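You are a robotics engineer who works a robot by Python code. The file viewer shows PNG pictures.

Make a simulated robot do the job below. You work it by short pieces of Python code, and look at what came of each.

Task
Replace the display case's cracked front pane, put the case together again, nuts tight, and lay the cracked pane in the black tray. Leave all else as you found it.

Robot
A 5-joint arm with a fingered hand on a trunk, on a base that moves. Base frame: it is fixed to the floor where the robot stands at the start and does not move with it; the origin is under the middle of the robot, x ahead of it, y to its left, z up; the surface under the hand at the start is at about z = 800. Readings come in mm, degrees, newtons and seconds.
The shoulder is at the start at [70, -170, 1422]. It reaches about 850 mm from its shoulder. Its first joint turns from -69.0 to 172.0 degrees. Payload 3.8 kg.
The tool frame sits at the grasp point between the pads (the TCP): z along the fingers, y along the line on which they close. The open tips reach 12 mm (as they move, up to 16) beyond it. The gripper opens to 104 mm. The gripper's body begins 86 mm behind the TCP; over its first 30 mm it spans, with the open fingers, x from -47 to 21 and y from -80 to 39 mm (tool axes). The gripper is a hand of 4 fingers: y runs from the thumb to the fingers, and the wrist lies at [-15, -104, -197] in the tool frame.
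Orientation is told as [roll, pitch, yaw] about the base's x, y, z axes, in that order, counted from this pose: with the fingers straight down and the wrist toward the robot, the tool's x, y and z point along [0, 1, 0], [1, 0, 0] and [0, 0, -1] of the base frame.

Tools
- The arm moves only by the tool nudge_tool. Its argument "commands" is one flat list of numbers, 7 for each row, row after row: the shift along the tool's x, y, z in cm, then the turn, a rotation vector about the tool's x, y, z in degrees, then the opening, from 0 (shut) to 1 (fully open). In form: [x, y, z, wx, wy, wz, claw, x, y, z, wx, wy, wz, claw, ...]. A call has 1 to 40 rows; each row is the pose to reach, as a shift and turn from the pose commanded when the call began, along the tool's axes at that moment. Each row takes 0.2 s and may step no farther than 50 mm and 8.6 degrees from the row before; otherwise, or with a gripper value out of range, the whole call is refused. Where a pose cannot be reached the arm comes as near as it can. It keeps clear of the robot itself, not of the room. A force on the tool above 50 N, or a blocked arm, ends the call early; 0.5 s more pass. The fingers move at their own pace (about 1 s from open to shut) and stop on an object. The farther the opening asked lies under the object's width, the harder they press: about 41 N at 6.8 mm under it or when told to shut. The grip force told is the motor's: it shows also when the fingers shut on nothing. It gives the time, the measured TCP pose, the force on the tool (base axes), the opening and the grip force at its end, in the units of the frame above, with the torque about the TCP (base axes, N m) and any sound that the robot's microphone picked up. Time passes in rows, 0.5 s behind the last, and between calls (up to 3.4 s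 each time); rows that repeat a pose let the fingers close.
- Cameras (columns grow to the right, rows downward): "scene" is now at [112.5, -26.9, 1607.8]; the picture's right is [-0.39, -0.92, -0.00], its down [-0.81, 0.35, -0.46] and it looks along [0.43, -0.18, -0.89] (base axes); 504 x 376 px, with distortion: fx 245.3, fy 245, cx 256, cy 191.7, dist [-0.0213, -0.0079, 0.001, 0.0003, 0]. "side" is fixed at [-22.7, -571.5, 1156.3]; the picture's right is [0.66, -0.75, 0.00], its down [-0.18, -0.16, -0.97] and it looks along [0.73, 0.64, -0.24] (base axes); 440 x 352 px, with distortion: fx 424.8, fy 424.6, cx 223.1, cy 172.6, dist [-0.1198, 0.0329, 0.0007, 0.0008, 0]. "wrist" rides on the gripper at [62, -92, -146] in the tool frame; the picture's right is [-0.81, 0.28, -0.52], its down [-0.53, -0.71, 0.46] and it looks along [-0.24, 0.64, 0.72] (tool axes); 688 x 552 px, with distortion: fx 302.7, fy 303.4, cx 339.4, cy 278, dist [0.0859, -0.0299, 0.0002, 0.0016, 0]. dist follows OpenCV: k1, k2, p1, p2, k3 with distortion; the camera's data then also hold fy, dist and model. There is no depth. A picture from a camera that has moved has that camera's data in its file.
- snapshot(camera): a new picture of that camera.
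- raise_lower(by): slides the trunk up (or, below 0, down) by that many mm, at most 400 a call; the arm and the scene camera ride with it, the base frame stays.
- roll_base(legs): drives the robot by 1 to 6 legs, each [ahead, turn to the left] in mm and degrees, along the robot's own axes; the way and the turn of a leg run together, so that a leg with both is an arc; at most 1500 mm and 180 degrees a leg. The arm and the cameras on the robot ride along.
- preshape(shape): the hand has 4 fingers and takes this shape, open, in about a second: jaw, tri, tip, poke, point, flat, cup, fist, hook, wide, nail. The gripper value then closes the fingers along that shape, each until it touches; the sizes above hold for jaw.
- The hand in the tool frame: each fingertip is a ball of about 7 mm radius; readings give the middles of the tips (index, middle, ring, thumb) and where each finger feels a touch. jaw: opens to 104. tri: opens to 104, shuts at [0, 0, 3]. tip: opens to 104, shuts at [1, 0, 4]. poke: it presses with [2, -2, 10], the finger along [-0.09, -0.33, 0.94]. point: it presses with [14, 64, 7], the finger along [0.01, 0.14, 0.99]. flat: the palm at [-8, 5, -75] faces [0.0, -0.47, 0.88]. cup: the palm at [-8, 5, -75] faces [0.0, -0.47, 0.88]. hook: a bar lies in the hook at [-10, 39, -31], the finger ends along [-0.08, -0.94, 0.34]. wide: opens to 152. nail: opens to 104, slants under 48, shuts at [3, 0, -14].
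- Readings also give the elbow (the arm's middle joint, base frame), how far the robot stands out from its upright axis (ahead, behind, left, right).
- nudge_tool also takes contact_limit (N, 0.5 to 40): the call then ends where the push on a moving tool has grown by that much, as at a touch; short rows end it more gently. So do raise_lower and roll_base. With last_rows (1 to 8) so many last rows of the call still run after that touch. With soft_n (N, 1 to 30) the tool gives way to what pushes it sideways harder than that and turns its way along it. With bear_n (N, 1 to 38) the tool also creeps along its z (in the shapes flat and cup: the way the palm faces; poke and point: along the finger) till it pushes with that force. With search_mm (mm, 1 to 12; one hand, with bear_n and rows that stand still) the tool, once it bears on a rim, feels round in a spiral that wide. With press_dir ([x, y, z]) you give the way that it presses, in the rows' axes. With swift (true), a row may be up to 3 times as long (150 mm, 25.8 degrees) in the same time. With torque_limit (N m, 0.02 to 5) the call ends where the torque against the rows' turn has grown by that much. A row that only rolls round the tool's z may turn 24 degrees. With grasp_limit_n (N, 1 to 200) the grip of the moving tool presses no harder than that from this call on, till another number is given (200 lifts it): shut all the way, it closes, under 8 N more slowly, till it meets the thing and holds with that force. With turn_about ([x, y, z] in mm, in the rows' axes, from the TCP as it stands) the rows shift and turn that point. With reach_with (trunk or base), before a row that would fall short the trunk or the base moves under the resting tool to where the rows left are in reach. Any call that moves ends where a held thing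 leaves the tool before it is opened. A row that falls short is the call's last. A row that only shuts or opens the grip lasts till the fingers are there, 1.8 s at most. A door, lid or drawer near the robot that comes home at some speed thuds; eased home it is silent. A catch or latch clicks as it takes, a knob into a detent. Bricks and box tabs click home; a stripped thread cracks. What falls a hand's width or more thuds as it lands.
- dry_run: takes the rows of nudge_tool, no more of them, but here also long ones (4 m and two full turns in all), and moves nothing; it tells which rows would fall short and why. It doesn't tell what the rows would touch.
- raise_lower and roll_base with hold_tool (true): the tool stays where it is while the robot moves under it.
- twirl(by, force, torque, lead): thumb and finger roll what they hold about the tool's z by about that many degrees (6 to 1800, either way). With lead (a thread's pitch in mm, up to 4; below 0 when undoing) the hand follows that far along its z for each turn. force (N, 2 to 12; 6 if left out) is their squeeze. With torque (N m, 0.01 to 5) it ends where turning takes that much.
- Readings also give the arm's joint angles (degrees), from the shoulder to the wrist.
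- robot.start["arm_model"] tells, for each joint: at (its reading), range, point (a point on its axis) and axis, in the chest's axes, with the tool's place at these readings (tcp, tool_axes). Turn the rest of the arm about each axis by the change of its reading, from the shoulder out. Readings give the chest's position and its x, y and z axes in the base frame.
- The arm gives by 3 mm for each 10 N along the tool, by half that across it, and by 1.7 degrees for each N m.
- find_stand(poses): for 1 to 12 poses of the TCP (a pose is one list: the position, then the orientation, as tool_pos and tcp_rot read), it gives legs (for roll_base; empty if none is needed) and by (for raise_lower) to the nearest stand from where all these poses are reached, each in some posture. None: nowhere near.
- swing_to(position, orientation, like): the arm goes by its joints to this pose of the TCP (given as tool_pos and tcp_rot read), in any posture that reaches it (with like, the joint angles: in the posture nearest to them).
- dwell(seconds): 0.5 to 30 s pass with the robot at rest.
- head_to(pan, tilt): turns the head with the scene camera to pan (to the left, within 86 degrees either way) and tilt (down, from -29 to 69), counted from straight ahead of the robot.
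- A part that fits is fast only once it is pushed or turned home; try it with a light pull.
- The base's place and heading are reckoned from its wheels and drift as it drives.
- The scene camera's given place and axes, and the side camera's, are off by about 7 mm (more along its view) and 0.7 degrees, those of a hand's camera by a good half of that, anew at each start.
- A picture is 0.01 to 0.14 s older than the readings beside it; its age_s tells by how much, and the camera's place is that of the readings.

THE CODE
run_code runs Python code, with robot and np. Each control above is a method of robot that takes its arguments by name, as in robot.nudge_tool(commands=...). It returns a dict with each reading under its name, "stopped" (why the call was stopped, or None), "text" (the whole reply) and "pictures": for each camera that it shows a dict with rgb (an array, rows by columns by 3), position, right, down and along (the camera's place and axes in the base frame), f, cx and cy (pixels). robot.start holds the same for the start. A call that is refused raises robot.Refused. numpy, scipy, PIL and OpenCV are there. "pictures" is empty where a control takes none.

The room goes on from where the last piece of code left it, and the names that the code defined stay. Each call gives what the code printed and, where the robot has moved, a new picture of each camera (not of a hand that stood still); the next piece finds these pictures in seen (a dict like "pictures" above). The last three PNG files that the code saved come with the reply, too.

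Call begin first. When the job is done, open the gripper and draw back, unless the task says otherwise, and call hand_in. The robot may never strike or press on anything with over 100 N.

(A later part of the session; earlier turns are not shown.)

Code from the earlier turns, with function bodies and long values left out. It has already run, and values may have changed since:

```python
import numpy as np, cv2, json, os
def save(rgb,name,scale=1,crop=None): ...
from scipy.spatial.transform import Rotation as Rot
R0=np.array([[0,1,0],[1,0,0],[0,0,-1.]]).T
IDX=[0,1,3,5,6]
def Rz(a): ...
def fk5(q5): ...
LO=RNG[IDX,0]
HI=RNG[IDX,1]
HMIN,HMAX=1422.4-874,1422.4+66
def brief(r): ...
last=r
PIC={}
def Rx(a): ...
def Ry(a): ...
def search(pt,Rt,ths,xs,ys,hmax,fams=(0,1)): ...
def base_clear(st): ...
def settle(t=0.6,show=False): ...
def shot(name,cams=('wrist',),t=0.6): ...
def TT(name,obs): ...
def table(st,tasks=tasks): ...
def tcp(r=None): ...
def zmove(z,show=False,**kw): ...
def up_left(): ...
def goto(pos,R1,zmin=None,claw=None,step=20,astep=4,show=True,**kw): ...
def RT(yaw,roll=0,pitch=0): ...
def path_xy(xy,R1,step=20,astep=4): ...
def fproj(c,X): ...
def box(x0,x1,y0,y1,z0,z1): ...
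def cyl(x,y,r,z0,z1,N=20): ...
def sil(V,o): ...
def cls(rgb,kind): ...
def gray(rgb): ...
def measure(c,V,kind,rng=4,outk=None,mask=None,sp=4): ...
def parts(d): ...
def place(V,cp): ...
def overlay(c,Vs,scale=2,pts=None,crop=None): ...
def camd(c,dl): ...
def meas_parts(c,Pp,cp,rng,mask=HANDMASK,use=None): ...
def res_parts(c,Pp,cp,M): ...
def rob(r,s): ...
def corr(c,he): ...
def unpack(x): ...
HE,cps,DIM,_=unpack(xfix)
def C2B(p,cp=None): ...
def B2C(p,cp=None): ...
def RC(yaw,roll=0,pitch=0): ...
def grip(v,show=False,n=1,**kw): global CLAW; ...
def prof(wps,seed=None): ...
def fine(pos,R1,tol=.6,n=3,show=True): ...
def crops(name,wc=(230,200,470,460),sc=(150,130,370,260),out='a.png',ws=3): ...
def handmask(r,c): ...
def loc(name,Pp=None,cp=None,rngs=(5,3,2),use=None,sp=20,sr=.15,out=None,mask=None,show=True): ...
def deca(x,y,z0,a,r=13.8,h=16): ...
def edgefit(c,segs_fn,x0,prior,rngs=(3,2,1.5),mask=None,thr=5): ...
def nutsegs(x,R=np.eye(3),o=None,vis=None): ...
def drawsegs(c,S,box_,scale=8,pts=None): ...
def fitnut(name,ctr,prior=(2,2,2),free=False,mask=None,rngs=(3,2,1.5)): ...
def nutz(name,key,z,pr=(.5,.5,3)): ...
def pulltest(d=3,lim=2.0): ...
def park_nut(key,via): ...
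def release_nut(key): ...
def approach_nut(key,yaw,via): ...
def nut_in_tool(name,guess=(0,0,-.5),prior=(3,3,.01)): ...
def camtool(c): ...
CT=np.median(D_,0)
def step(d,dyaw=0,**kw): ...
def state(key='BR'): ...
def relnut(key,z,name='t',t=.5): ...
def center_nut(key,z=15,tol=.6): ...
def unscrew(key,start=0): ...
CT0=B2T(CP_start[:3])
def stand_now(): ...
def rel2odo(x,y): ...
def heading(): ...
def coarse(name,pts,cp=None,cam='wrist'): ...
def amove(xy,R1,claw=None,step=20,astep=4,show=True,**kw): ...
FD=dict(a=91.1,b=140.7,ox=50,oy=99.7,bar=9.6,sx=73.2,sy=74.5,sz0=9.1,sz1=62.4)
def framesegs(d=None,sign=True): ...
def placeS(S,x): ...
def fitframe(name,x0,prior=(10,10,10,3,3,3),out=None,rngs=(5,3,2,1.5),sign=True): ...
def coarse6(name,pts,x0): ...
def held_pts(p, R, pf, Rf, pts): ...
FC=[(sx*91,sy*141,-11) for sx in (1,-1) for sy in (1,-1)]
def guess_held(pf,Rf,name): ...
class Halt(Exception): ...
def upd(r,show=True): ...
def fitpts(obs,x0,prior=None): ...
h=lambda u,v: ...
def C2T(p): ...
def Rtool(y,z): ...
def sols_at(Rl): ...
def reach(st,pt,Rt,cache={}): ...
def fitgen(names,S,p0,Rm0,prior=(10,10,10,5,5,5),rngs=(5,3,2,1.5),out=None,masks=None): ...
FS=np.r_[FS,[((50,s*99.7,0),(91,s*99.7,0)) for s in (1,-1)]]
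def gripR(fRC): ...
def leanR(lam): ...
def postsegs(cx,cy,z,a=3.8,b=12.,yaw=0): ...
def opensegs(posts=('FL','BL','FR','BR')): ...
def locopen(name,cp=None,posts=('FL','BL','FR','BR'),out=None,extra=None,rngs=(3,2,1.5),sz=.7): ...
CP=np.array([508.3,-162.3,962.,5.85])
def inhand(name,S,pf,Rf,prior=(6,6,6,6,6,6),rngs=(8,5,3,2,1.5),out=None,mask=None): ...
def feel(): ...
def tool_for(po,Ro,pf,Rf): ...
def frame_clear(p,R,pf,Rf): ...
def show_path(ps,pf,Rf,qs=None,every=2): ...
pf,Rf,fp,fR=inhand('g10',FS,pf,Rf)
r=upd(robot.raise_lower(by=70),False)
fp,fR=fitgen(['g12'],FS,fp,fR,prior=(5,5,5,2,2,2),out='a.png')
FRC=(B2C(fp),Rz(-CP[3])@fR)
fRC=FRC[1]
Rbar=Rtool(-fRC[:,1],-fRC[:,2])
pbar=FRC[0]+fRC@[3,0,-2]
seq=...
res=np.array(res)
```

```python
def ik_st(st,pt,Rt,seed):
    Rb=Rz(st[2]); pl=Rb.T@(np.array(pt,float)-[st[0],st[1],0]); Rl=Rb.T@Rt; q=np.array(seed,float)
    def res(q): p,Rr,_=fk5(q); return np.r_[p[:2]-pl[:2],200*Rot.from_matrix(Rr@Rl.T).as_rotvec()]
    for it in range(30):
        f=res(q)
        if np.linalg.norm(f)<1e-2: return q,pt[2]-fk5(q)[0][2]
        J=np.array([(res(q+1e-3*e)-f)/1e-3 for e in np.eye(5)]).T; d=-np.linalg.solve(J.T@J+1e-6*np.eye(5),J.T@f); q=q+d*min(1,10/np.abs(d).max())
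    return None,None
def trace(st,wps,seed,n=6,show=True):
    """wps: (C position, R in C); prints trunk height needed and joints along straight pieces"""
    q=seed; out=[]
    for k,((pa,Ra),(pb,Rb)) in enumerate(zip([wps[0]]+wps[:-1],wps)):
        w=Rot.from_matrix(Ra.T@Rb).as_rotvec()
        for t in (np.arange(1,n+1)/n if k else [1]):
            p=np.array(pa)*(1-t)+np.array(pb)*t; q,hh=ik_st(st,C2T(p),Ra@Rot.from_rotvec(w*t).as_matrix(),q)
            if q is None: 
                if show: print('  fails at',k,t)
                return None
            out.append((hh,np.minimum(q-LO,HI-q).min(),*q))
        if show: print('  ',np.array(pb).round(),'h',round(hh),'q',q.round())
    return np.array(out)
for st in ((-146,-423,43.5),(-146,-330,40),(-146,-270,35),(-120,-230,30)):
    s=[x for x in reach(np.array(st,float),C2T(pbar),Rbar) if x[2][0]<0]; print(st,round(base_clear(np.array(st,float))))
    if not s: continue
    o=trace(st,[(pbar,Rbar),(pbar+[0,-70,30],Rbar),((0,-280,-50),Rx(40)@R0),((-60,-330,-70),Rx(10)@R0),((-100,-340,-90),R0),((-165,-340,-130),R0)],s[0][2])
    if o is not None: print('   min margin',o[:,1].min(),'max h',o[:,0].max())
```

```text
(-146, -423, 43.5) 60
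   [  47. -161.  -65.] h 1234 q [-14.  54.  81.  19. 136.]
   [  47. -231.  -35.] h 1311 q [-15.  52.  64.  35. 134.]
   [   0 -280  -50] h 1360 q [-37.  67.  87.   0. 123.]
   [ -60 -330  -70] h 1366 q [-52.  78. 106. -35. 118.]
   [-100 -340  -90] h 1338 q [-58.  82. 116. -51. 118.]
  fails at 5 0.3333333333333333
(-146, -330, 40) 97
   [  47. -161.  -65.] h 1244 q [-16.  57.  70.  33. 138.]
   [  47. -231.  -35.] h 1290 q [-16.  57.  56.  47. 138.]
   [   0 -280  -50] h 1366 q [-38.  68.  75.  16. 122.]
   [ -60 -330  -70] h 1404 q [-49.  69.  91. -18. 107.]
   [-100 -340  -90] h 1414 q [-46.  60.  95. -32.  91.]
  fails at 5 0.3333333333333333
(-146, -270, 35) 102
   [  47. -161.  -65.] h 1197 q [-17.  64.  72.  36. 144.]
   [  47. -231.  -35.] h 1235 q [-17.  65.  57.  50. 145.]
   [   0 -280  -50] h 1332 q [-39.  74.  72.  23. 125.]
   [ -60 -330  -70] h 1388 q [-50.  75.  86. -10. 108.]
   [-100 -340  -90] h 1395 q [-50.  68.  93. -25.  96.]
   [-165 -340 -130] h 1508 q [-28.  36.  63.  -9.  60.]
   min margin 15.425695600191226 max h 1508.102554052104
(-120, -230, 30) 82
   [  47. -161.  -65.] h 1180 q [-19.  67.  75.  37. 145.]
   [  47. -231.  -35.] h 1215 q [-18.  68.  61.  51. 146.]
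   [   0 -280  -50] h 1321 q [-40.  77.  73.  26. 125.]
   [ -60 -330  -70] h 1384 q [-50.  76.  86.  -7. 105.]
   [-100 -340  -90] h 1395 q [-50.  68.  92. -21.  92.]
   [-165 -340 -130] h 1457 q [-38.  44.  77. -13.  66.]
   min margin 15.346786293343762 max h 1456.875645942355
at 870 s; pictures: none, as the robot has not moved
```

```python
import inspect
names=['upd','settle','shot','crops','save','brief','feel','tcp','pose','Q','fkw','fk5','camtool','jmove','amove','path_xy','ikq','goto','fine','zmove','step','grip','up_left','prof','C2B','B2C','C2T','RC','Rtool','rpy2R','R2rpy','stand_now','heading','rel2odo','base_clear','armclear','reach','search','table','ik_st','trace','corr','fproj','onz','onplane','tri','coarse','coarse6','fitpts','edgefit','drawsegs','loc','locopen','fitgen','inhand','fitframe','tool_for','held_pts','frame_clear','show_path','FC','leanR','gripR','fitnut','nutz','relnut','center_nut','approach_nut','unscrew','pulltest','park_nut','release_nut']
def sig(f):
    s=inspect.signature(f); out=[]
    for k,v in s.parameters.items():
        d='' if v.default is inspect._empty else '='+(repr(v.default) if len(repr(v.default))<50 else '<big>')
        out.append(('**' if v.kind==v.VAR_KEYWORD else '*' if v.kind==v.VAR_POSITIONAL else '')+k+d)
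    return '('+', '.join(out)+')'
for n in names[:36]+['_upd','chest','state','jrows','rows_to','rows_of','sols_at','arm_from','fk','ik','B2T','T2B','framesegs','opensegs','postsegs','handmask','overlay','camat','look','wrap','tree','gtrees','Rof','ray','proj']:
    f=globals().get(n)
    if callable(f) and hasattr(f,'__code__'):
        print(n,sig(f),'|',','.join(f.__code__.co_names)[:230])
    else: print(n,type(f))
```

```text
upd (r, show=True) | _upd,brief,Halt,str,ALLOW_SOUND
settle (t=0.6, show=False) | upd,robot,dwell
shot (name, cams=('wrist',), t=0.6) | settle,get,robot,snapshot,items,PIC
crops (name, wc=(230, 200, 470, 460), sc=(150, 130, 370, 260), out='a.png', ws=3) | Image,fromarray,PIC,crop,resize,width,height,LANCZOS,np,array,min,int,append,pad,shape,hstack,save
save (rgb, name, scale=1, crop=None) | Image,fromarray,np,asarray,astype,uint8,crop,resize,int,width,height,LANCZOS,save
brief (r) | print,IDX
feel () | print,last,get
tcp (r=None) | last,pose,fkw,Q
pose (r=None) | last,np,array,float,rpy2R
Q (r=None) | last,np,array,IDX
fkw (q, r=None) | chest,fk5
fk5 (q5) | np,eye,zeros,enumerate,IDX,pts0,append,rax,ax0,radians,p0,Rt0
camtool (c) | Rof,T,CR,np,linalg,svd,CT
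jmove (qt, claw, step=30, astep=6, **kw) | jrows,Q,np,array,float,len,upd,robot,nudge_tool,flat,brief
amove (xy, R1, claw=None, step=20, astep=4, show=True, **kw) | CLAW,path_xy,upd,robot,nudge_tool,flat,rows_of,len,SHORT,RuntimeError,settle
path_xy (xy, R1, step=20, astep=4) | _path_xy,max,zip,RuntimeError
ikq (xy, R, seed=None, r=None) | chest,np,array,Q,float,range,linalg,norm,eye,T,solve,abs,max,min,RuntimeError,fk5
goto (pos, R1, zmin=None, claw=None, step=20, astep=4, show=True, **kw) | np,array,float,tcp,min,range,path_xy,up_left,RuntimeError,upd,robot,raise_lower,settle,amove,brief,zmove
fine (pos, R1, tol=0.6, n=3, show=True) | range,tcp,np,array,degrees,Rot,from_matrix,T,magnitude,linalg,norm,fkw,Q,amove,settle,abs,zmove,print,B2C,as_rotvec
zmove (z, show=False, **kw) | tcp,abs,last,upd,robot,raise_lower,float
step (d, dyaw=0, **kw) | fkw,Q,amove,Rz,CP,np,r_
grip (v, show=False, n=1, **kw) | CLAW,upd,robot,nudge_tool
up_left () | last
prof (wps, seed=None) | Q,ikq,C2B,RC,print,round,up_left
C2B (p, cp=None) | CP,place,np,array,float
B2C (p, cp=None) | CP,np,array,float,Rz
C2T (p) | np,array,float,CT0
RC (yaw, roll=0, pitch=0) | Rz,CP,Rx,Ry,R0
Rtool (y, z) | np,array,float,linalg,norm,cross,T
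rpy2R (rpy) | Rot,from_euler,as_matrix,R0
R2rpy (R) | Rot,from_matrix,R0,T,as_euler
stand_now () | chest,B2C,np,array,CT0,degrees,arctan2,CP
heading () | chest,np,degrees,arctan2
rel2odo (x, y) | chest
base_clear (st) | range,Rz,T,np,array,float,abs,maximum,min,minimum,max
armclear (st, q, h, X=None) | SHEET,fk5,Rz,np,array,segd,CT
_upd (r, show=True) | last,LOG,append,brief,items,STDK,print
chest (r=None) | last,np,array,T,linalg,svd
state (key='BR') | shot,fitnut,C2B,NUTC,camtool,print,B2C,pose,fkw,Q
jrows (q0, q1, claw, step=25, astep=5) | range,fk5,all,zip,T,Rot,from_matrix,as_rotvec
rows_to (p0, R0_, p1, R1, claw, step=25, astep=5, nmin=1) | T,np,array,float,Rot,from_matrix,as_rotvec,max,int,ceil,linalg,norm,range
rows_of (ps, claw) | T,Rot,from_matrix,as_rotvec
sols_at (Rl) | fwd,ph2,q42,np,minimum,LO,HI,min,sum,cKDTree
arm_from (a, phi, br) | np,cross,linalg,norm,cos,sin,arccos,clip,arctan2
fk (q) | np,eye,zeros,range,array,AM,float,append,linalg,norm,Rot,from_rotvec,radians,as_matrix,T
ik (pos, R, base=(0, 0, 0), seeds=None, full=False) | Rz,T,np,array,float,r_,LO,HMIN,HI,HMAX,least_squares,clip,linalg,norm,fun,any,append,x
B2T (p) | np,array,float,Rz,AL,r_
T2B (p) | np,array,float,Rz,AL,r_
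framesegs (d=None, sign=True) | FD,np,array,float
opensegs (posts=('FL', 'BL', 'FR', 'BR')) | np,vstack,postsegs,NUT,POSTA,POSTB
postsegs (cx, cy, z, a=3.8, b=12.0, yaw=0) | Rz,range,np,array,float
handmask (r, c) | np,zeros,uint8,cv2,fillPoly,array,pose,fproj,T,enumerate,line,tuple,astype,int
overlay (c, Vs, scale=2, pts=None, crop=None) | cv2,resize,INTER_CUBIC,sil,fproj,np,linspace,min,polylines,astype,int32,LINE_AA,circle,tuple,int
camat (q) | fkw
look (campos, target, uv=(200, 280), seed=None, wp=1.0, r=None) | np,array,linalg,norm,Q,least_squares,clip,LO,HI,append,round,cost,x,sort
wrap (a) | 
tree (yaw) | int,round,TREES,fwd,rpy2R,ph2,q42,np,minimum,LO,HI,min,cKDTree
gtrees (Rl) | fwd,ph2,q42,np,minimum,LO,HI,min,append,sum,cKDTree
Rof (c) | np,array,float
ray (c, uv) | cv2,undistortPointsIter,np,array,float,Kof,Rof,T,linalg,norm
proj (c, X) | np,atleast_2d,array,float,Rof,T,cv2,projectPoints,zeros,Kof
at 870 s; pictures: none, as the robot has not moved
```

```python
import dis,sys
print(sys.version)
def mini(f):
    co=f.__code__ if hasattr(f,'__code__') else f
    st=[];out=[]
    def pop():
        return st.pop() if st else '?'
    kw=None
    for i in dis.get_instructions(co):
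        o=i.opname;a=i.argrepr
        try:
            if o in('RESUME','PRECALL','PUSH_NULL','CACHE','NOP','MAKE_CELL','COPY_FREE_VARS','EXTENDED_ARG','END_FOR','GET_ITER','TO_BOOL','NOT_TAKEN'): continue
            if o in('LOAD_FAST_LOAD_FAST',): st+=[x.strip() for x in a.split(',')]
            elif o=='LOAD_CONST': st.append('<code>' if 'code object' in a else a)
            elif o in('LOAD_ATTR','LOAD_METHOD'): st.append(pop()+'.'+str(i.argval))
            elif o.startswith('LOAD_'): st.append(str(i.argval))
            elif o=='BINARY_OP': b=pop();st.append('('+pop()+a+b+')')
            elif o=='COMPARE_OP': b=pop();st.append('('+pop()+a+b+')')
            elif o in('IS_OP','CONTAINS_OP'): b=pop();st.append('('+pop()+(' is' if o=='IS_OP' else ' in')+(' not ' if i.arg else ' ')+b+')')
            elif o=='BINARY_SUBSCR': b=pop();st.append(pop()+'['+b+']')
            elif o=='BINARY_SLICE': c=pop();b=pop();st.append(pop()+'['+b+':'+c+']')
            elif o=='BUILD_SLICE': x=[pop() for _ in range(i.arg)][::-1];st.append(':'.join(x))
            elif o in('BUILD_TUPLE','BUILD_LIST'): x=[pop() for _ in range(i.arg)][::-1];st.append('['+','.join(x)+']')
            elif o=='LIST_EXTEND': b=pop();pop();st.append(b)
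            elif o=='KW_NAMES': kw=co.co_consts[i.arg]
            elif o=='CALL':
                x=[pop() for _ in range(i.arg)][::-1]
                if kw:
                    for j,k in enumerate(kw): x[len(x)-len(kw)+j]=k+'='+x[len(x)-len(kw)+j]
                kw=None; st.append(pop()+'('+','.join(x)+')')
            elif o=='UNARY_NEGATIVE': st.append('-'+pop())
            elif o=='UNPACK_SEQUENCE': x=pop();st+=[x if j==0 else '^' for j in range(i.arg)][::-1]
            elif o=='STORE_SUBSCR': k=pop();b=pop();out.append(b+'['+k+']='+pop())
            elif o.startswith('STORE_'): out.append(str(i.argval)+'='+pop())
            elif o=='RETURN_VALUE': out.append('RET '+pop())
            elif o=='RETURN_CONST': out.append('RET '+a)
            elif o=='POP_TOP': out.append(pop())
            elif o=='FOR_ITER': st.append('FOR '+pop())
            elif 'JUMP_IF' in o or 'JUMP_FORWARD_IF' in o or 'JUMP_BACKWARD_IF' in o: out.append('IF'+o.split('IF')[1]+' '+pop())
            elif 'JUMP' in o: out.append('J')
            else: out.append('#'+o+a)
        except Exception as e: out.append('!'+o)
    return '; '.join(out).replace('None:None',':')
for n in ['fk5','fkw','chest','ikq','_path_xy','path_xy','amove','goto','fine','zmove','step','grip','up_left','prof','tcp','jmove']:
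    print('##',n,sig(globals()[n]),mini(globals()[n]),'\n')
```

```text
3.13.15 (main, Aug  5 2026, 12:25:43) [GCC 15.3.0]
## fk5 (q5) R=np.eye(3); t=np.zeros(3); pp=[]; ('j', 'i')=FOR enumerate(IDX); ('p', 'pp')=pts0[i]; ^.append(((R@p)+t)); ('Ri', 't')=rax(ax0[i],np.radians(q5[j])); ('t', 'R')=(?+(R@(p-(Ri@p)))); R=(?@Ri); J; ?; RET [((R@p0)+t),(R@Rt0),pp] 

## fkw (q, r=None) ('c', 'A')=chest(r); ('p', 'R')=fk5(q); ('_', 'c')=^; RET [(^+(A@p)),(A@R)] 

## chest (r=None) #COPY; IF_TRUE r; ?; r=last; A=np.array(r['chest axes']).T; ('u', '_')=np.linalg.svd(A); vt=^; RET [np.array(r['chest position']),(u@vt)] 

## ikq (xy, R, seed=None, r=None) c=chest(r); A=^; IF_NOT_NONE seed; J; q=Q(r)(seed,float); #MAKE_FUNCTION; #SET_FUNCTION_ATTRIBUTEclosure; res=<code>; it=FOR range(40); f=res(q); IF_FALSE (np.linalg.norm(f)bool(<)0.001); [A,R,c,xy]; J; #SWAP; #SWAP; ('e', 'res')=FOR []; #LIST_APPEND; J; ((e((q+(0.001*e)))-f)/0.001); #SWAP; e=np.eye(5); J=np.array(np.array).T; d=-np.linalg.solve(((J.T@J)+(1e-06*np.eye(5))),(J.T@f)); m=np.abs(d).max(); q=(q+(d*min(1,(10/m)))); J; ?; #FORMAT_SIMPLE; #FORMAT_SIMPLE; #BUILD_STRING; #RAISE_VARARGS; RET [q,(c+(A@fk5(q)[0]))[2]]; #SWAP; ' '(q); #SWAP; e=xy; #RERAISE 

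## _path_xy (xy, R1, step=20, astep=4) q=Q(); ('p0_', 'R0_')=fkw(q); w=Rot.from_matrix((R0_.T@R1)).as_rotvec(); d=(np.array(xy)[None:2]-p0_[None:2]); n=max(1,int(np.ceil(max((np.linalg.norm(d)/step),(np.degrees(np.linalg.norm(w))/astep))))); ('qs', 'p0_')=[q]; ps=[[^,R0_]]; i=FOR range(1,(n+1)); Ri=(R0_@Rot.from_rotvec(((w*i)/n)).as_matrix()); ('q', 'z')=ikq((p0_[None:2]+((d*i)/n)),Ri,q); IF_TRUE np.any((q<LO2)); IF_FALSE np.any((q>HI)); #FORMAT_SIMPLE; #BUILD_STRING; #RAISE_VARARGS; qs.append(q); ps.append(fkw(q)); J; 'limit '(q); RET [qs,ps] 

## path_xy (xy, R1, step=20, astep=4) ('qs', 'ps')=_path_xy(xy,R1,step,astep); #MAKE_FUNCTION; m=<code>(zip(ps,ps[1:None])()); IF_FALSE (mbool(>)45); #FORMAT_SIMPLE; #BUILD_STRING; #RAISE_VARARGS; RET [qs,ps] 

## amove (xy, R1, claw=None, step=20, astep=4, show=True, **kw) IF_NOT_NONE claw; J; claw=claw; tries=0; ('qs', 'ps')=path_xy(xy,R1,step,astep); #BUILD_MAP; #DICT_MERGE; #CALL_FUNCTION_EX; #COPY; IF_FALSE show; kw; r='commands'(flat(rows_of(ps[None:39],claw)),(len(ps)<=39)); IF_FALSE (SHORT in r); IF_TRUE r['stopped']; tries=(tries+=1); IF_FALSE (triesbool(>)2); #RAISE_VARARGS; settle(0.5); J; IF_TRUE (len(ps)bool(<=)39); IF_FALSE r['stopped']; RET r; J 

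## goto (pos, R1, zmin=None, claw=None, step=20, astep=4, show=True, **kw) pos=np.array(pos,float); z0=tcp()[0][2]; IF_NOT_NONE zmin; J; zmin=zmin; it=FOR range(8); ('qs', 'ps')=path_xy(pos,R1,step,astep); #SWAP; #SWAP; ('p', '_')=FOR []; #LIST_APPEND; J; p[2]; #SWAP; _=^; p=_; zs=ps(p); need=(zmin-zs.min()); IF_FALSE (needbool(>)(up_left()+2)); #FORMAT_SIMPLE; #FORMAT_SIMPLE; #BUILD_STRING; #RAISE_VARARGS; ' left '(up_left()); J; need; IF_FALSE (needbool(>)0.5); #CALL_KW; float(min(need,up_left()))(('by',),False); settle(0.5); #BUILD_MAP; #DICT_MERGE; #CALL_FUNCTION_EX; r=kw; IF_FALSE r['stopped']; brief(r); RET r; settle(0.5); r=zmove(pos[2]); IF_FALSE r['stopped']; brief(r); RET r; RET settle(0.5,show); #SWAP; [pos,R1,claw,step,astep,False]; #SWAP; _=amove; p=robot.raise_lower; #RERAISE 

## fine (pos, R1, tol=0.6, n=3, show=True) i=FOR range(n); ('p', 'R')=tcp(); e=(np.array(pos)-p); ea=np.degrees(Rot.from_matrix((R1@R.T)).magnitude()); IF_FALSE (np.linalg.norm(e[None:2])bool(<)tol); IF_FALSE (eabool(<)0.25); ^; J; ('pm', '_')=fkw(Q()); #CALL_KW; ('show',); settle(0.5); J; False; IF_FALSE (abs((pos[2]-tcp()[0][2]))bool(>)tol); zmove(pos[2]); settle(0.5); IF_FALSE show; #CALL_KW; B2C(tcp()[0])('err',(tcp()[0]-pos),'rot err',Rot.from_matrix((tcp()[1]@R1.T)).as_rotvec,True,('degrees',)); RET None; RET None 

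## zmove (z, show=False, **kw) d=(z-tcp()[0][2]); IF_FALSE (abs(d)bool(<)0.15); RET last; #BUILD_MAP; #DICT_MERGE; #CALL_FUNCTION_EX; RET float(d)(kw,show) 

## step (d, dyaw=0, **kw) ('pm', 'Rm')=fkw(Q()); #BUILD_MAP; #DICT_MERGE; #CALL_FUNCTION_EX; RET kw 

## grip (v, show=False, n=1, **kw) CLAW=v; #BUILD_MAP; #DICT_MERGE; #CALL_FUNCTION_EX; RET ([0,0,0,0,0,0,v]*n)(kw,show) 

## up_left () RET last['trunk travel left (down, up)'][1] 

## prof (wps, seed=None) IF_NOT_NONE seed; J; q=seed; ('x', 'y')=FOR wps; yaw=^; ('q', 'z')=ikq(C2B([x,y,0]),RC(yaw),q); print([x,y,yaw],'zmax',round((z+up_left())),'q',q.round()); J; ^; RET None 

## tcp (r=None) #COPY; IF_TRUE r; ?; r=last; ('p', 'R')=pose(r); ('pm', 'Rm')=fkw(Q(r),r); RET [((p+pm)/2),R] 

## jmove (qt, claw, step=30, astep=6, **kw) ('rows', 'ps')=jrows(Q(),np.array(qt,float),claw,step,astep); IF_FALSE (len(rows)bool(>)38); ('q0', 'q0')=Q(); qm=(^+(((np.array(qt)-q0)*30)/len(rows))); #BUILD_MAP; #DICT_MERGE; #CALL_FUNCTION_EX; r=flat(jrows(q0,qm,claw,step,astep)[0])(kw,False); IF_FALSE r['stopped']; brief(r); RET r; ('rows', 'ps')=jrows(Q(),np.array(qt,float),claw,step,astep); IF_FALSE (len(rows)bool(>)38); J; #BUILD_MAP; #DICT_MERGE; #CALL_FUNCTION_EX; RET flat(rows)(kw)
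at 870 s; pictures: none, as the robot has not moved
```

```python
for n in ['ik_st','trace','search','reach','base_clear','armclear','stand_now','rel2odo','inhand','fitgen','edgefit','tool_for','held_pts','frame_clear','show_path','gripR','leanR','shot','locopen']:
    print('##',n,sig(globals()[n]),mini(globals()[n]),'\n')
print(LO,HI,HMIN,HMAX,IDX)
```

```text
n=6, show=True) q=seed; out=[]; k=FOR enumerate(zip(([wps[0]]+wps[None:-1]),wps)); ('pa', 'Ra')=^; ('pb', 'Rb')=^; w=Rot.from_matrix((Ra.T@Rb)).as_rotvec(); IF_FALSE k; J; t=FOR [1]; p=((np.array(pa)*(1-t))+(np.array(pb)*t)); ('q', 'hh')=ik_st(st,C2T(p),(Ra@Rot.from_rotvec((w*t)).as_matrix()),q); IF_NOT_NONE q; IF_FALSE show; print('  fails at',k,t); ^; (np.arange(1,(n+1))/n); RET None; #CALL_INTRINSIC_1INTRINSIC_LIST_TO_TUPLE; out.append(q); J; ^; IF_TRUE show; J; print('  ',np.array(pb).round(),'h',round(hh),'q',q.round()); J; ^; RET np.array(out) 

## search (pt, Rt, ths, xs, ys, hmax, fams=(0, 1)) out=[]; th=FOR ths; tr=gtrees((Rz(-th)@Rt)); x=FOR xs; y=FOR ys; st=np.array([x,y,th],float); bc=base_clear(st); IF_FALSE (bcbool(<)20); J; pl=(Rz(-th)@(np.array(pt,float)-[x,y,0])); f=FOR fams; IF_NOT_NONE tr[f]; J; t=tr[f]; p=^; q=^; mg=^; d=t.query(pl[None:2]); i=^; IF_TRUE (dbool(>)5); IF_TRUE ((pt[2]-p[i][2])bool(>)hmax); IF_FALSE (mg[i]bool(<)3); J; h=(pt[2]-p[i][2]); ac=armclear(st,q[i],h); #CALL_INTRINSIC_1INTRINSIC_LIST_TO_TUPLE; out.append(q[i]); J; ?; J; ?; J; ?; J; ?; #MAKE_FUNCTION; #CALL_KW; ('key',); RET np.array(out) 

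## reach (st, pt, Rt, cache=<big>) Rl=(Rz(-st[2])@Rt); key=tuple(Rl.round(3).ravel()); IF_FALSE (key in not cache); IF_FALSE (len(cache)bool(>)60); cache.clear(); cache[key]=sols_at(Rl); s=cache[key]; IF_NOT_NONE s; RET []; pl=(Rz(-st[2])@(np.array(pt,float)-[st[0],st[1],0])); ii=s[0].query_ball_point(pl[None:2],5); out=[]; i=FOR ii; #MAKE_FUNCTION; #SET_FUNCTION_ATTRIBUTEclosure; IF_FALSE <code>(out()); J; out.append([s[3][i],(pt[2]-s[1][i][2]),s[2][i]]); J; [i,s]; RET out 

## base_clear (st) #SWAP; #SWAP; x=FOR []; ('y', 'x')=FOR (285, 350, -625, -680); #LIST_APPEND; J; [y,y]; J; x; #SWAP; y=(178, 230); x=?; #SWAP; #SWAP; ('x', 'x')=FOR []; #LIST_APPEND; J; [x,795]; #SWAP; x=range(-900,-80,40); #SWAP; #SWAP; y=FOR []; #LIST_APPEND; J; [-740,y]; #SWAP; y=y; pts=(((?+?)+[(-90, 795)])+range(-1400,-400,50)); Rm=Rz(-st[2])[[None:2,None:2]].T; pl=((np.array(pts,float)-st[None:2])@Rm); ('ax', 'ay')=np.abs(pl).T; d1=np.maximum(np.maximum((ax-275),(ay-275)),(((ax+ay)-390)/1.414)); d2=np.maximum((ax-105),(ay-310)); col=((np.array([[-30,130],[-30,-130],[-230,130],[-230,-130],[135,110],[135,-110],[70,-230],[130,-170]])@Rm.T)+st[None:2]); RET min(np.minimum(d1,d2).min(),(160-col[[:,0]].max())); #SWAP; ^; #SWAP; y=?; x=?; #RERAISE; #SWAP; ?; #SWAP; x=?; #RERAISE; #SWAP; ?; #SWAP; y=?; #RERAISE 

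## armclear (st, q, h, X=None) IF_NOT_NONE X; J; X=X; ('p', 'R')=fk5(q); pp=^; Rb=Rz(st[2]); #MAKE_FUNCTION; #SET_FUNCTION_ATTRIBUTEclosure; f=<code>; ('w', 'e')=f(pp[3]); s=f(pp[2]); RET np.array([(segd(s,e,X)-60),(segd(e,w,X)-48),(segd(w,f((p+(R@(-12, -20, -90)))),X)-48),(segd(f((p+(R@(0, -60, -150)))),f((p+(R@CT))),X)-25),(segd(f((p+(R@(0, -55, -90)))),f((p+(R@(0, -25, 0)))),X)-18)]) 

## stand_now () ('c', 'A')=chest(); b=B2C(c); RET np.array([(b[0]+CT0[0]),(b[1]+CT0[1]),(np.degrees(np.arctan2(A[(1, 0)],A[(0, 0)]))-CP[3])]) 

## rel2odo (x, y) ('c', 'A')=chest(); RET (c+(A@[x,y,0])) 

## inhand (name, S, pf, Rf, prior=(6, 6, 6, 6, 6, 6), rngs=(8, 5, 3, 2, 1.5), out=None, mask=None) p=camtool(PIC[name]['wrist']); ('R', 'R')=^; Ro=(?@Rf.T); S2=(S-pf); c=corr(PIC[name]['wrist'],HE); #MAKE_FUNCTION; #SET_FUNCTION_ATTRIBUTEclosure; put=<code>; IF_NOT_NONE mask; J; #CALL_KW; ('x', 'med')=('thr',); ('pts', 'sc')=^; Rn=(Rot.from_rotvec(np.radians(x[3:None])).as_matrix()@Ro); po=((p+x[None:3])-(Rn@pf)); pf2=(Rn.T@(p-po)); Rf2=(Rn.T@R); print(name,'med',round(med,2),len(pts),'TCP in obj',pf2,'turn in tool axes',(R.T@x[3:None])); IF_FALSE out; Image.fromarray(drawsegs(c,put(x),(0, 0, 688, 552),2,pts)).save(out); RET [pf2,Rf2,po,Rn] 

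## fitgen (names, S, p0, Rm0, prior=(10, 10, 10, 5, 5, 5), rngs=(5, 3, 2, 1.5), out=None, masks=None) #SWAP; #SWAP; k=FOR []; #LIST_APPEND; J; corr(PIC[k]['wrist'],HE); cs=k; k=names; x=np.zeros(6); res=[]; #MAKE_FUNCTION; #SET_FUNCTION_ATTRIBUTEclosure; put=<code>; ('k', 'c')=FOR zip(names,cs); IF_NOT_NONE masks; J; #CALL_KW; ('x', 'med')=('thr',); pts=^; sc=^; res.append(x); print(k,x,'med',round(med,2),len(pts)); IF_TRUE out; J; Image.fromarray(drawsegs(c,put(x),(0, 0, 688, 552),2,pts)).save(out); J; ^; x=np.mean(res,0); RET [(p0+x[None:3]),(Rot.from_rotvec(np.radians(x[3:None])).as_matrix()@Rm0)]; #SWAP; 8; #SWAP; k=masks; #RERAISE 

## edgefit (c, segs_fn, x0, prior, rngs=(3, 2, 1.5), mask=None, thr=5) img=cv2.GaussianBlur(c['rgb'].astype(np.float32),(0, 0),0.5); ('x', 'img')=np.array(x0,float); ('H', 'W_')=?.shape[None:2]; S0=segs_fn(x); #CALL_KW; L=('axis',); #SWAP; #SWAP; ('i', 'l')=FOR []; #LIST_APPEND; J; ([i]*max(1,min(40,int((l/3))))); #SWAP; l=^; i=l; I=enumerate(L)(i).astype(int); #SWAP; #SWAP; l=FOR []; #LIST_APPEND; J; ((np.arange(max(1,min(40,int((l/3)))))+0.5)/max(1,min(40,int((l/3))))); #SWAP; l=l; t=np.concatenate(L)[[:,None]]; #MAKE_FUNCTION; #SET_FUNCTION_ATTRIBUTEclosure; pts=<code>; rng=FOR rngs; X=pts(x); D=^; uv=fproj(c,X); d=(fproj(c,(X+(D*0.001)))-uv); n=np.c_[[d[[:,1]],-d[[:,0]]]]; #CALL_KW; n=(True/=(('axis', 'keepdims')+1e-12)); s=np.arange((-rng-0.75),(rng+0.76),0.125); q=(uv[[:,None]]+(s[[None,:,None]]*n[[:,None]])); #SWAP; #SWAP; k=FOR []; #CALL_KW; #LIST_APPEND; J; ('order', 'mode'); #SWAP; k='nearest'; pr=[q[(Ellipsis, 1)],q[(Ellipsis, 0)]](1,-1); #CALL_KW; g=('axis',); ss=s[6:-6]; k=(g*np.exp((-0.5*((ss/(1.5*rng))**2)))).argmax(1); gm=g[[np.arange(len(k)),k]]; ok=(((((((gm>thr)&(k>0))&(k<(len(ss)-1)))&(uv[[:,0]]>4))&(uv[[:,0]]<(W_-5)))&(uv[[:,1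]]>4))&(uv[[:,1]]<(H-5))); IF_NONE mask; ok=(ok&=(mask[[np.clip(uv[[:,1]],0,(H-1)).astype(int),np.clip(uv[[:,0]],0,(W_-1)).astype(int)]]==0)); m=(uv+(ss[k][[:,None]]*n)); #MAKE_FUNCTION; #SET_FUNCTION_ATTRIBUTEclosure; f=<code>; #CALL_KW; z=('max_nfev',); x=z.x; J; 20; IF_FALSE ok.any(); J; RET [np.median(np.abs(z.fun[None:ok.sum()])),9,m[ok],(gm[ok].clip(0,40).sum()/len(ok))]; #SWAP; x; #SWAP; l=x; i=f; #RERAISE; #SWAP; least_squares; #SWAP; l=[c,m,n,ok,prior,pts,rng,x0]; #RERAISE; #SWAP; 2; #SWAP; k=(pr[[:,12:None]]-pr[[:,None:-12]]); #RERAISE 

## tool_for (po, Ro, pf, Rf) RET [(po+(Ro@pf)),(Ro@Rf)] 

## held_pts (p, R, pf, Rf, pts) ('Ro', 'p')=(R@Rf.T); RET (?+((np.array(pts,float)-pf)@Ro.T)) 

## frame_clear (p, R, pf, Rf) Ro=(R@Rf.T); X=((C2B(CASEPTS)-(p-(Ro@pf)))@Ro); #MAKE_FUNCTION; #SET_FUNCTION_ATTRIBUTEclosure; bd=<code>; RET min(bd((-91, -141, -11),(-50, 141, 0)),bd((50, -141, -11),(91, 141, 0)),bd((-91, -141, -11),(91, -100, 0)),bd((-91, 100, -11),(91, 141, 0)),bd((-91, -10, -11),(91, 10, 0))) 

## show_path (ps, pf, Rf, qs=None, every=2) i=FOR (list(range(0,(len(ps)-1),every))+[(len(ps)-1)]); ('p', 'R')=ps[i]; cs=B2C(held_pts(p,R,pf,Rf,FC)); IF_NOT_NONE qs; J; B2C(p).round()('low',round(cs[[:,2]].min()),'clear',round(frame_clear(p,R,pf,Rf)),'',qs[i].round()); J; print; RET None 

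## gripR (fRC) RET Rtool(-fRC[[:,2]],-fRC[[:,0]]) 

## leanR (lam) l=np.radians(lam); x=np.array([0,np.sin(l),np.cos(l)]); z=np.array([0,-np.cos(l),np.sin(l)]); RET np.array([x,np.cross(z,x),z]).T 

## shot (name, cams=('wrist',), t=0.6) r=settle(t); #BUILD_MAP; d=?; ('cam', 'r')=FOR cams; #COPY; IF_TRUE ?['pictures'].get(cam); ?; #CALL_KW; d[cam]=('camera',)['pictures'][cam]; J; cam; #SWAP; #BUILD_MAP; #SWAP; ('k', 'v')=FOR v; IF_TRUE (kbool(!=)'pictures'); J; #MAP_ADD; J; v; #SWAP; v=k; k=^; d['r']=k; PIC[name]=d; RET d[cams[0]]; #SWAP; r.items(); #SWAP; v=robot.snapshot; k=?; #RERAISE 

## locopen (name, cp=None, posts=('FL', 'BL', 'FR', 'BR'), out=None, extra=None, rngs=(3, 2, 1.5), sz=0.7) IF_NOT_NONE cp; J; cp=cp; c=corr(PIC[name]['wrist'],HE); S=opensegs(posts); IF_NONE extra; S=np.r_[[S,extra]]; #MAKE_FUNCTION; #SET_FUNCTION_ATTRIBUTEclosure; #CALL_KW; ('x', 'med')=('thr',); ('pts', 'sc')=^; print(name,'open case pose',x,'med',round(med,2),len(pts)); IF_FALSE out; Image.fromarray(drawsegs(c,placeS(S,x),(0, 0, 688, 552),2,pts)).save(out); RET x 

[ -66.  -23.    2. -115. -172.] [170. 147. 144. 115. 172.] 548.4000000000001 1488.4 [0, 1, 3, 5, 6]
at 870 s; pictures: none, as the robot has not moved
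```

```python
shot('s0',('wrist','scene','side'))
save(PIC['s0']['wrist']['rgb'],'w.png',1.5); save(PIC['s0']['scene']['rgb'],'s.png',2); save(PIC['s0']['side']['rgb'],'d.png',2)
brief(last); print(last['text'][:2500])
print(mini(ik_st)); print(sig(trace)); print(FD, DIM)
print(pbar,Rbar,FRC, fp,fR)
```

```text
t 870.5 pos [572.1, -302.5, 1071.4] rot [-0.7, 11.5, 94.9] F [0.1, 0.7, -0.6] w 36.8 g 0.0 q [-53.4, 134.1, 75.0, 39.6, 94.1] h 1339.7 base [-100.6, -424.2, 49.8]  
time_s: 870.5
tool_pos: [572.1, -302.5, 1071.4]
tcp_rot: [-0.7, 11.5, 94.9]
contact_force: [0.1, 0.7, -0.6]
mean force: [0.06, -0.63, 0.21]
moment: [0.01, 0.03, 0.01]
width: 36.8
grasp_force: 0.0
shape: tri
fingertips: [[7.6, 26.0, 3.9], [-9.4, 25.8, 4.2], [-24.7, -7.1, -55.3], [0.0, -25.9, 2.6]]
joint angles: [-53.4, 134.1, 0.0, 75.0, 0.0, 39.6, 94.1]
elbow: [392.7, -481.9, 1458.8]
trunk travel left (down, up): [-793.0, 147.0]
robot x, y, heading: [-100.6, -424.2, 49.8]
stands out: [595.0, 272.0, 309.0, 547.0]
chest position: [-99.3, -423.4, 1339.7]
chest axes: [[0.6486, 0.7612, -0.0001], [-0.7612, 0.6486, 0.0003], [0.0003, -0.0002, 1.0]]
head pan, tilt: [-35.1, 60.0]
('Rb', 'Rb')=Rz(st[2]); pl=(?.T@(np.array(pt,float)-[st[0],st[1],0])); Rl=(Rb.T@Rt); q=np.array(seed,float); #MAKE_FUNCTION; #SET_FUNCTION_ATTRIBUTEclosure; res=<code>; it=FOR range(30); f=res(q); IF_FALSE (np.linalg.norm(f)bool(<)0.01); #SWAP; [q,(pt[2]-fk5(q)[0][2])]; RET [Rl,pl]; #SWAP; #SWAP; ('e', 'res')=FOR []; #LIST_APPEND; J; ((e((q+(0.001*e)))-f)/0.001); #SWAP; e=np.eye(5); J=?(np.array).T; ('d', 'q')=-np.linalg.solve(((J.T@J)+(1e-06*np.eye(5))),(J.T@f)); q=(?+(d*min(1,(10/np.abs(d).max())))); J; ?; RET (None, None); #SWAP; ?; #SWAP; e=?; #RERAISE
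(st, wps, seed, n=6, show=True)
{'a': 91.1, 'b': 140.7, 'ox': 50, 'oy': 99.7, 'bar': 9.6, 'sx': 73.2, 'sy': 74.5, 'sz0': 9.1, 'sz1': 62.4} {'fa': np.float64(91.1677698083146), 'fb': np.float64(140.7333676899334), 'ft': np.float64(11.203101519537439), 'ba': np.float64(90.08556721203261), 'bb': np.float64(140.8212004300175), 'bz1': np.float64(-137.0), 'bz0': np.float64(-159.5222181237717), 'sx': np.float64(73.16726942317393), 'st': np.float64(3.594095813950395), 'sy': np.float64(74.45175740991591), 'sy0': np.float64(0.25367728259937533), 'sz0': np.float64(9.102809086569515), 'sz1': np.float64(62.44946996974582), 'na': np.float64(74.63626890631197), 'nb': np.float64(124.2506817342239), 'nr': np.float64(13.243544566591364), 'nh': np.float64(16.109508694217492), 'kLx': np.float64(0.023809589979964543), 'kLy': np.float64(54.49193421847575), 'kRx': np.float64(-0.010033506996438903), 'kRy': np.float64(-53.96972956820225), 'kr': np.float64(10.705763288796879), 'kz0': 2, 'kz1': np.float64(19.755747816399687)}
[  46.6  -160.54  -65.19] [[ 0.01  1.    0.03]
 [ 0.19 -0.03  0.98]
 [ 0.98 -0.   -0.19]] (array([  46.52, -163.08,  -67.75]), array([[ 0.01, -1.  , -0.03],
       [ 0.19,  0.03, -0.98],
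       [ 0.98,  0.  ,  0.19]])) [ 571.2  -319.79  894.25] [[-0.01 -1.    0.07]
 [ 0.19 -0.07 -0.98]
 [ 0.98  0.    0.19]]
at 870 s; pictures: scene, wrist, side, w.png, s.png, d.png
```

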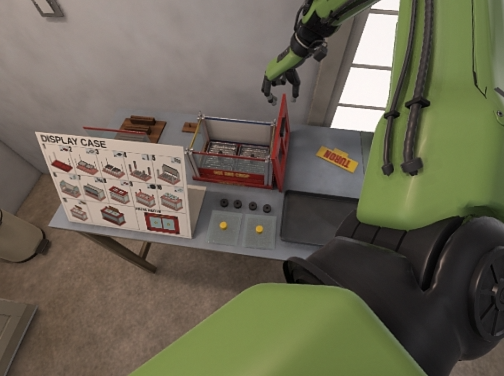

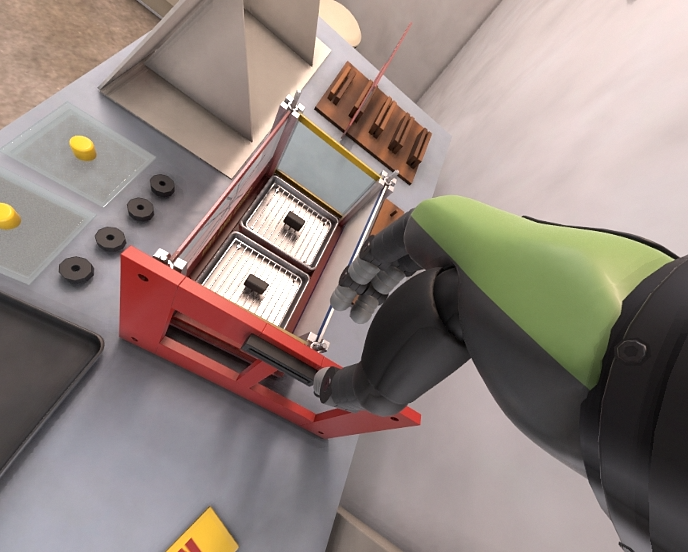

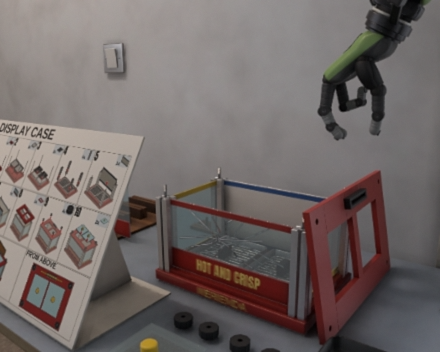

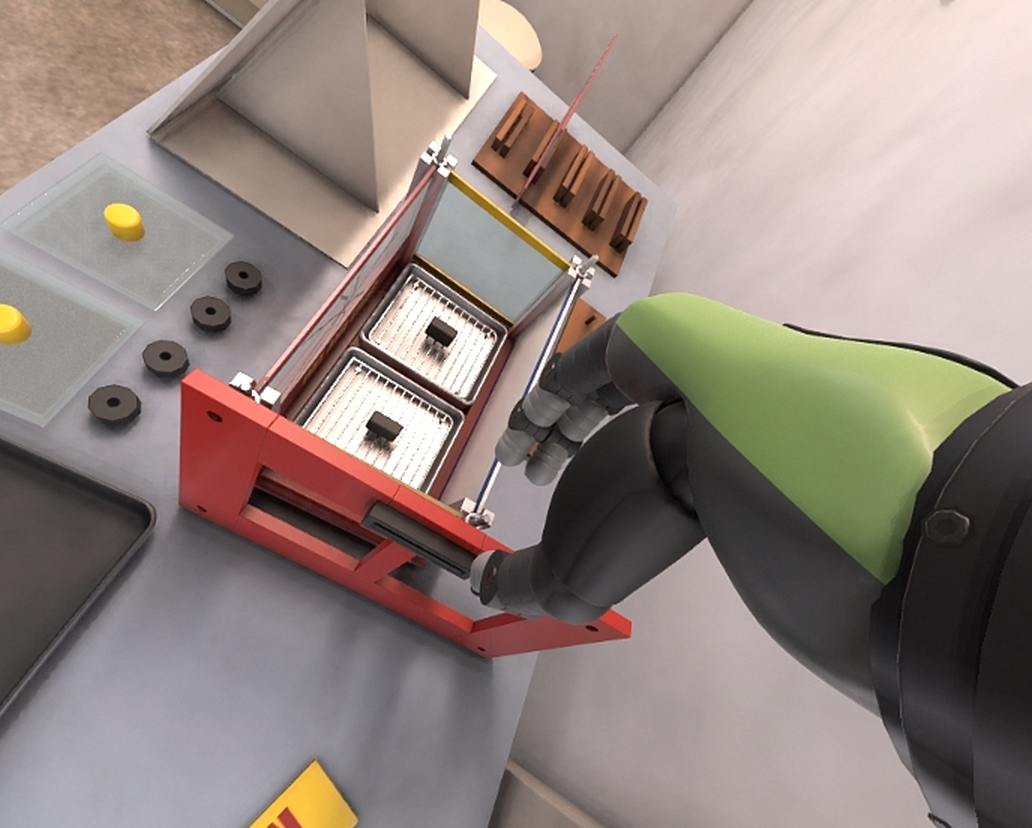

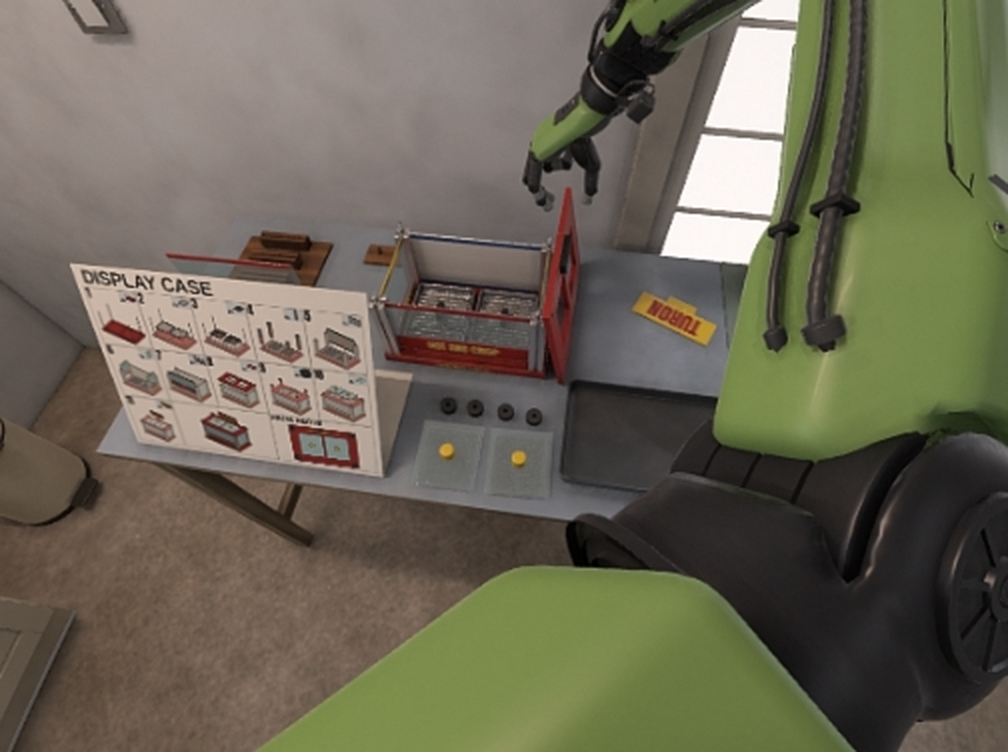

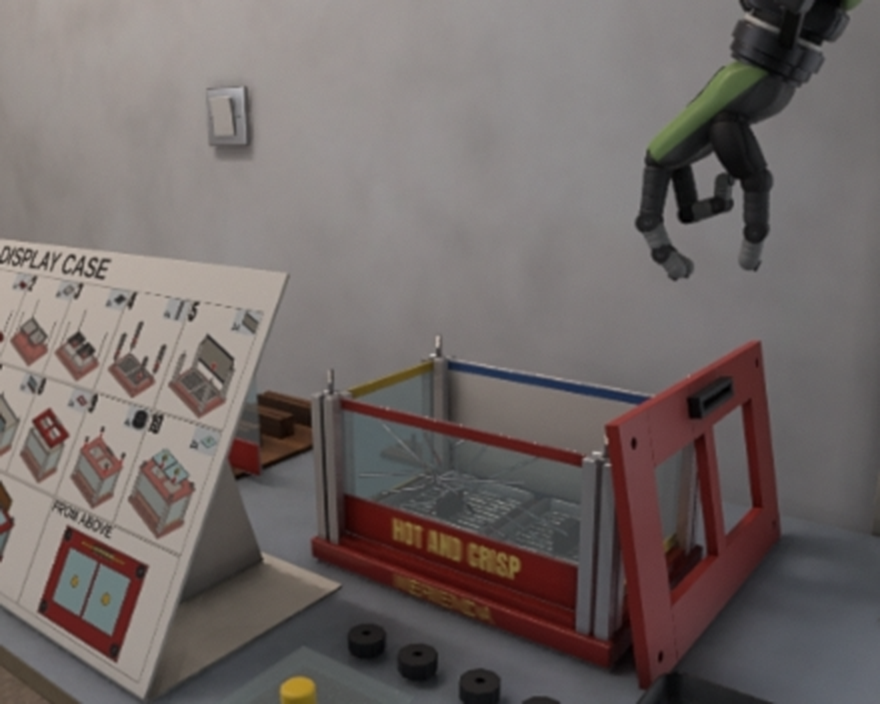

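```python
np.set_printoptions(precision=2,suppress=True,linewidth=200)
Rbar2=Rbar@np.diag([-1,-1,1])
for nm_,R_ in (('front',Rbar),('back',Rbar2)):
    o=search(C2T(pbar),R_,range(-30,151,15),range(-500,0,40),range(-1200,400,40),1440)
    print(nm_,o.shape)
    if len(o): print(o[:12].round())
st=np.array([-120,-230,30.])
print(reach(st,C2T(pbar),Rbar))
print(stand_now(),base_clear(st))
```

```text
front (173, 18)
[[ 144.    1. -260. -440.   60. 1253.   31.  144.  395.  384.  353.  361.  315.   -3.   57.   35.   44.  141.]
 [ 128.    1. -260. -880.   90. 1181.   26.  128.  520.  406.  353.  361.  314.   18.   58.   28.   15.  138.]
 [ 128.    0. -180. -360.   45. 1249.   34.  128.  399.  401.  353.  360.  314.  -13.   56.   63.   34.  138.]
 [ 128.    0. -180. -320.   45. 1262.   34.  128.  372.  390.  354.  363.  315.  -13.   56.   54.   43.  138.]
 [ 128.    0. -180. -280.   45. 1263.   33.  128.  341.  369.  354.  363.  315.  -13.   57.   46.   51.  139.]
 [ 128.    0. -180. -240.   45. 1250.   31.  128.  307.  340.  353.  361.  315.  -12.   59.   39.   58.  141.]
 [ 128.    0. -180. -200.   45. 1230.   28.  128.  271.  304.  354.  362.  316.  -12.   62.   31.   66.  144.]
 [ 127.    1. -220. -440.   60. 1318.   26.  127.  379.  376.  355.  363.  316.   -1.   49.   28.   50.  133.]
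 [ 126.    0. -220. -320.   45. 1190.   25.  168.  374.  393.  354.  361.  315.  -12.   65.   57.   40.  147.]
 [ 125.    1. -260. -400.   60. 1252.   25.  178.  359.  363.  354.  363.  316.   -3.   58.   27.   52.  142.]
 [ 123.    0. -220. -360.   45. 1177.   25.  159.  400.  405.  355.  363.  316.  -12.   65.   65.   31.  147.]
 [ 123.    0. -220. -280.   45. 1192.   25.  168.  344.  373.  354.  361.  315.  -12.   65.   49.   47.  147.]]
back (4, 18)
[[  30.    0. -100. -840.   90. 1039.   33.   30.  541.  489.  366.  459.  349.  -14.   86.   44.   82.   -5.]
 [  26.    0. -100. -400.   60. 1122.    6.   26.  298.  393.  365.  458.  349.  -34.   84.   46.  109.  -27.]
 [  23.    0. -100. -440.   60. 1114.   12.   23.  330.  427.  366.  459.  350.  -32.   85.   52.  103.  -24.]
 [  17.    0. -140. -440.   60. 1004.    3.   58.  318.  411.  364.  457.  347.  -19.   91.   43.  112.  -10.]]
[(np.float64(27.10818682842958), np.float64(1181.0316947189497), array([-18.9 ,  66.6 ,  76.  ,  36.64, 144.89]))]
[-146.15 -423.74   43.72] 82.41669750802296
at 870 s; pictures: none, as the robot has not moved
```

```python
def armpts(st,q,h):
    p,R,pp=fk5(q); Rb=Rz(st[2]); f=lambda v: Rb@v+[st[0],st[1],h]-CT0
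    return dict(sh=f(pp[1]),el=f(pp[2]),wr=f(pp[3]),tcp=f(p),cam=f(p+R@CT))
def RCc(yaw,roll=0,pitch=0): return Rz(yaw)@Rx(roll)@Ry(pitch)@R0
def tr2(st,wps,seed,n=8,show=True):
    q=np.array(seed,float); out=[]
    for k,((pa,Ra),(pb,Rb)) in enumerate(zip([wps[0]]+wps[:-1],wps)):
        w=Rot.from_matrix(Ra.T@Rb).as_rotvec()
        for t in ([1] if k==0 else np.arange(1,n+1)/n):
            p=np.array(pa)*(1-t)+np.array(pb)*t
            q,hh=ik_st(st,C2T(p),Ra@Rot.from_rotvec(w*t).as_matrix(),q)
            if q is None:
                if show: print('  fails at',k,t)
                return None
            out.append(np.r_[q,hh,np.minimum(q-LO,HI-q).min()])
        if show:
            a=armpts(st,q,hh); print('  ',np.array(pb).round(),'h',round(hh),'q',q.round(),'mg',round(out[-1][-1]),'el',a['el'].round(),'wr',a['wr'].round())
    return np.array(out)
for st in ([-100,-840,90.],[-100,-440,60.],[-120,-840,90.],[-140,-860,90.],[-120,-900,100.]):
    rr=reach(st,C2T(pbar),Rbar2); print(st,base_clear(np.array(st)),[(round(a),round(b),c.round()) for a,b,c in rr])
    for a,b,c in rr:
        tr2(st,[(pbar,Rbar2),((47,-231,-35),Rbar2),((47,-260,0),Rx(40)@RCc(180)),((30,-260,30),RCc(180)),((0,-260,60),RCc(150))],c)
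```

```text
[-100, -840, 90.0] 29.99999999999997 [(33, 1049, array([-14.,  85.,  44.,  82.,  -6.]))]
   [  47. -161.  -65.] h 1040 q [-14.  86.  44.  81.  -5.] mg 34 el [ -77. -521.   46.] wr [ 146. -354.  -13.]
   [  47 -231  -35] h 1178 q [-21.  76.  39.  88. -17.] mg 27 el [ -86. -546.  128.] wr [ 146. -424.   17.]
   [  47 -260    0] h 1237 q [-47.  94.  42.  85.   6.] mg 19 el [ -77. -504.  271.] wr [ 151. -375.  161.]
  fails at 3 1.0
[-100, -440, 60.0] 23.25506225207397 [(12, 1117, array([-32.,  85.,  52., 103., -25.]))]
   [  47. -161.  -65.] h 1116 q [-32.  85.  52. 103. -24.] mg 12 el [-106. -400.  112.] wr [ 146. -354.  -13.]
   [  47 -231  -35] h 1150 q [-36.  83.  41. 115. -29.] mg 0 el [-112. -407.  136.] wr [ 146. -424.   17.]
   [  47 -260    0] h 1290 q [-67.  98.  47.  95. -24.] mg -1 el [ -84. -358.  320.] wr [ 151. -375.  161.]
   [  30 -260   30] h 1425 q [-90. 119.  52.  75.  -1.] mg -24 el [ -64. -242.  432.] wr [ 134. -245.  227.]
   [   0 -260   60] h 1455 q [-77. 107.  65.  64.  21.] mg -11 el [ -71. -313.  486.] wr [  98. -299.  257.]
[-120, -840, 90.0] 48.090523338048094 []
[-140, -860, 90.0] 69.99999999999997 []
[-120, -900, 100.0] 59.91054871794057 []
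at 870 s; pictures: none, as the robot has not moved
```

```python
def wp_frame(tray=(-172,-330)):
    ap=pbar-Rbar[:,2]*60
    return [(ap,Rbar),(pbar,Rbar),(pbar+[0,-8,15],Rbar),((47,-231,-35),Rbar),((0,-280,-50),Rx(40)@RCc(0)),((-60,-320,-70),Rx(10)@RCc(0)),((-100,-330,-90),RCc(0)),((tray[0],tray[1],-100),RCc(0))]
res_=[]
for th in (20,25,30,35,40):
  for x in (-100,-120,-140,-160,-180):
    for y in range(-330,-129,25):
        st=np.array([x,y,th],float)
        if base_clear(st)<30: continue
        q,hh=ik_st(st,C2T(pbar),Rbar,[-18.9,66.6,76,36.64,144.89])
        if q is None: continue
        o=tr2(st,wp_frame(),q,n=5,show=False)
        if o is None: continue
        res_.append((o[:,6].min(),x,y,th,o[:,5].min(),o[:-1,5].max(),o[-1,5],np.abs(np.diff(o[:,5])).max()))
res_=np.array(sorted(res_,reverse=True)); print(res_[:25].round())
```

```text
[[  21. -120. -180.   40. 1251. 1563. 1573.   24.]
 [  20. -140. -205.   40. 1244. 1557. 1573.   23.]
 [  20. -140. -180.   40. 1224. 1540. 1555.   26.]
 [  20. -140. -230.   40. 1260. 1577. 1592.   29.]
 [  19. -100. -205.   35. 1267. 1572. 1588.   25.]
 [  19. -100. -180.   35. 1254. 1553. 1568.   22.]
 [  19. -100. -230.   35. 1269. 1595. 1609.   32.]
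 [  19. -120. -205.   40. 1270. 1581. 1590.   23.]
 [  19. -100. -155.   35. 1237. 1536. 1550.   24.]
 [  19. -100. -130.   35. 1214. 1520. 1533.   26.]
 [  18. -160. -180.   40. 1193. 1513. 1530.   28.]
 [  18. -160. -155.   40. 1160. 1500. 1515.   31.]
 [  18. -160. -205.   40. 1215. 1526. 1547.   25.]
 [  18. -120. -180.   35. 1228. 1525. 1543.   23.]
 [  18. -120. -155.   35. 1209. 1512. 1527.   25.]
 [  18. -120. -205.   35. 1241. 1540. 1562.   24.]
 [  18. -160. -230.   40. 1231. 1541. 1566.   29.]
 [  18. -120. -130.   35. 1184. 1499. 1512.   28.]
 [  18. -140. -155.   40. 1197. 1524. 1537.   29.]
 [  18. -120. -230.   35. 1244. 1560. 1585.   32.]
 [  18. -160. -255.   40. 1240. 1562. 1589.   38.]
 [  18. -120. -255.   35. 1240. 1588. 1610.   47.]
 [  17. -160. -280.   40. 1239. 1591. 1610.   61.]
 [  17. -120. -155.   40. 1226. 1545. 1555.   27.]
 [  17. -140. -155.   35. 1177. 1486. 1503.   28.]]
at 870 s; pictures: none, as the robot has not moved
```

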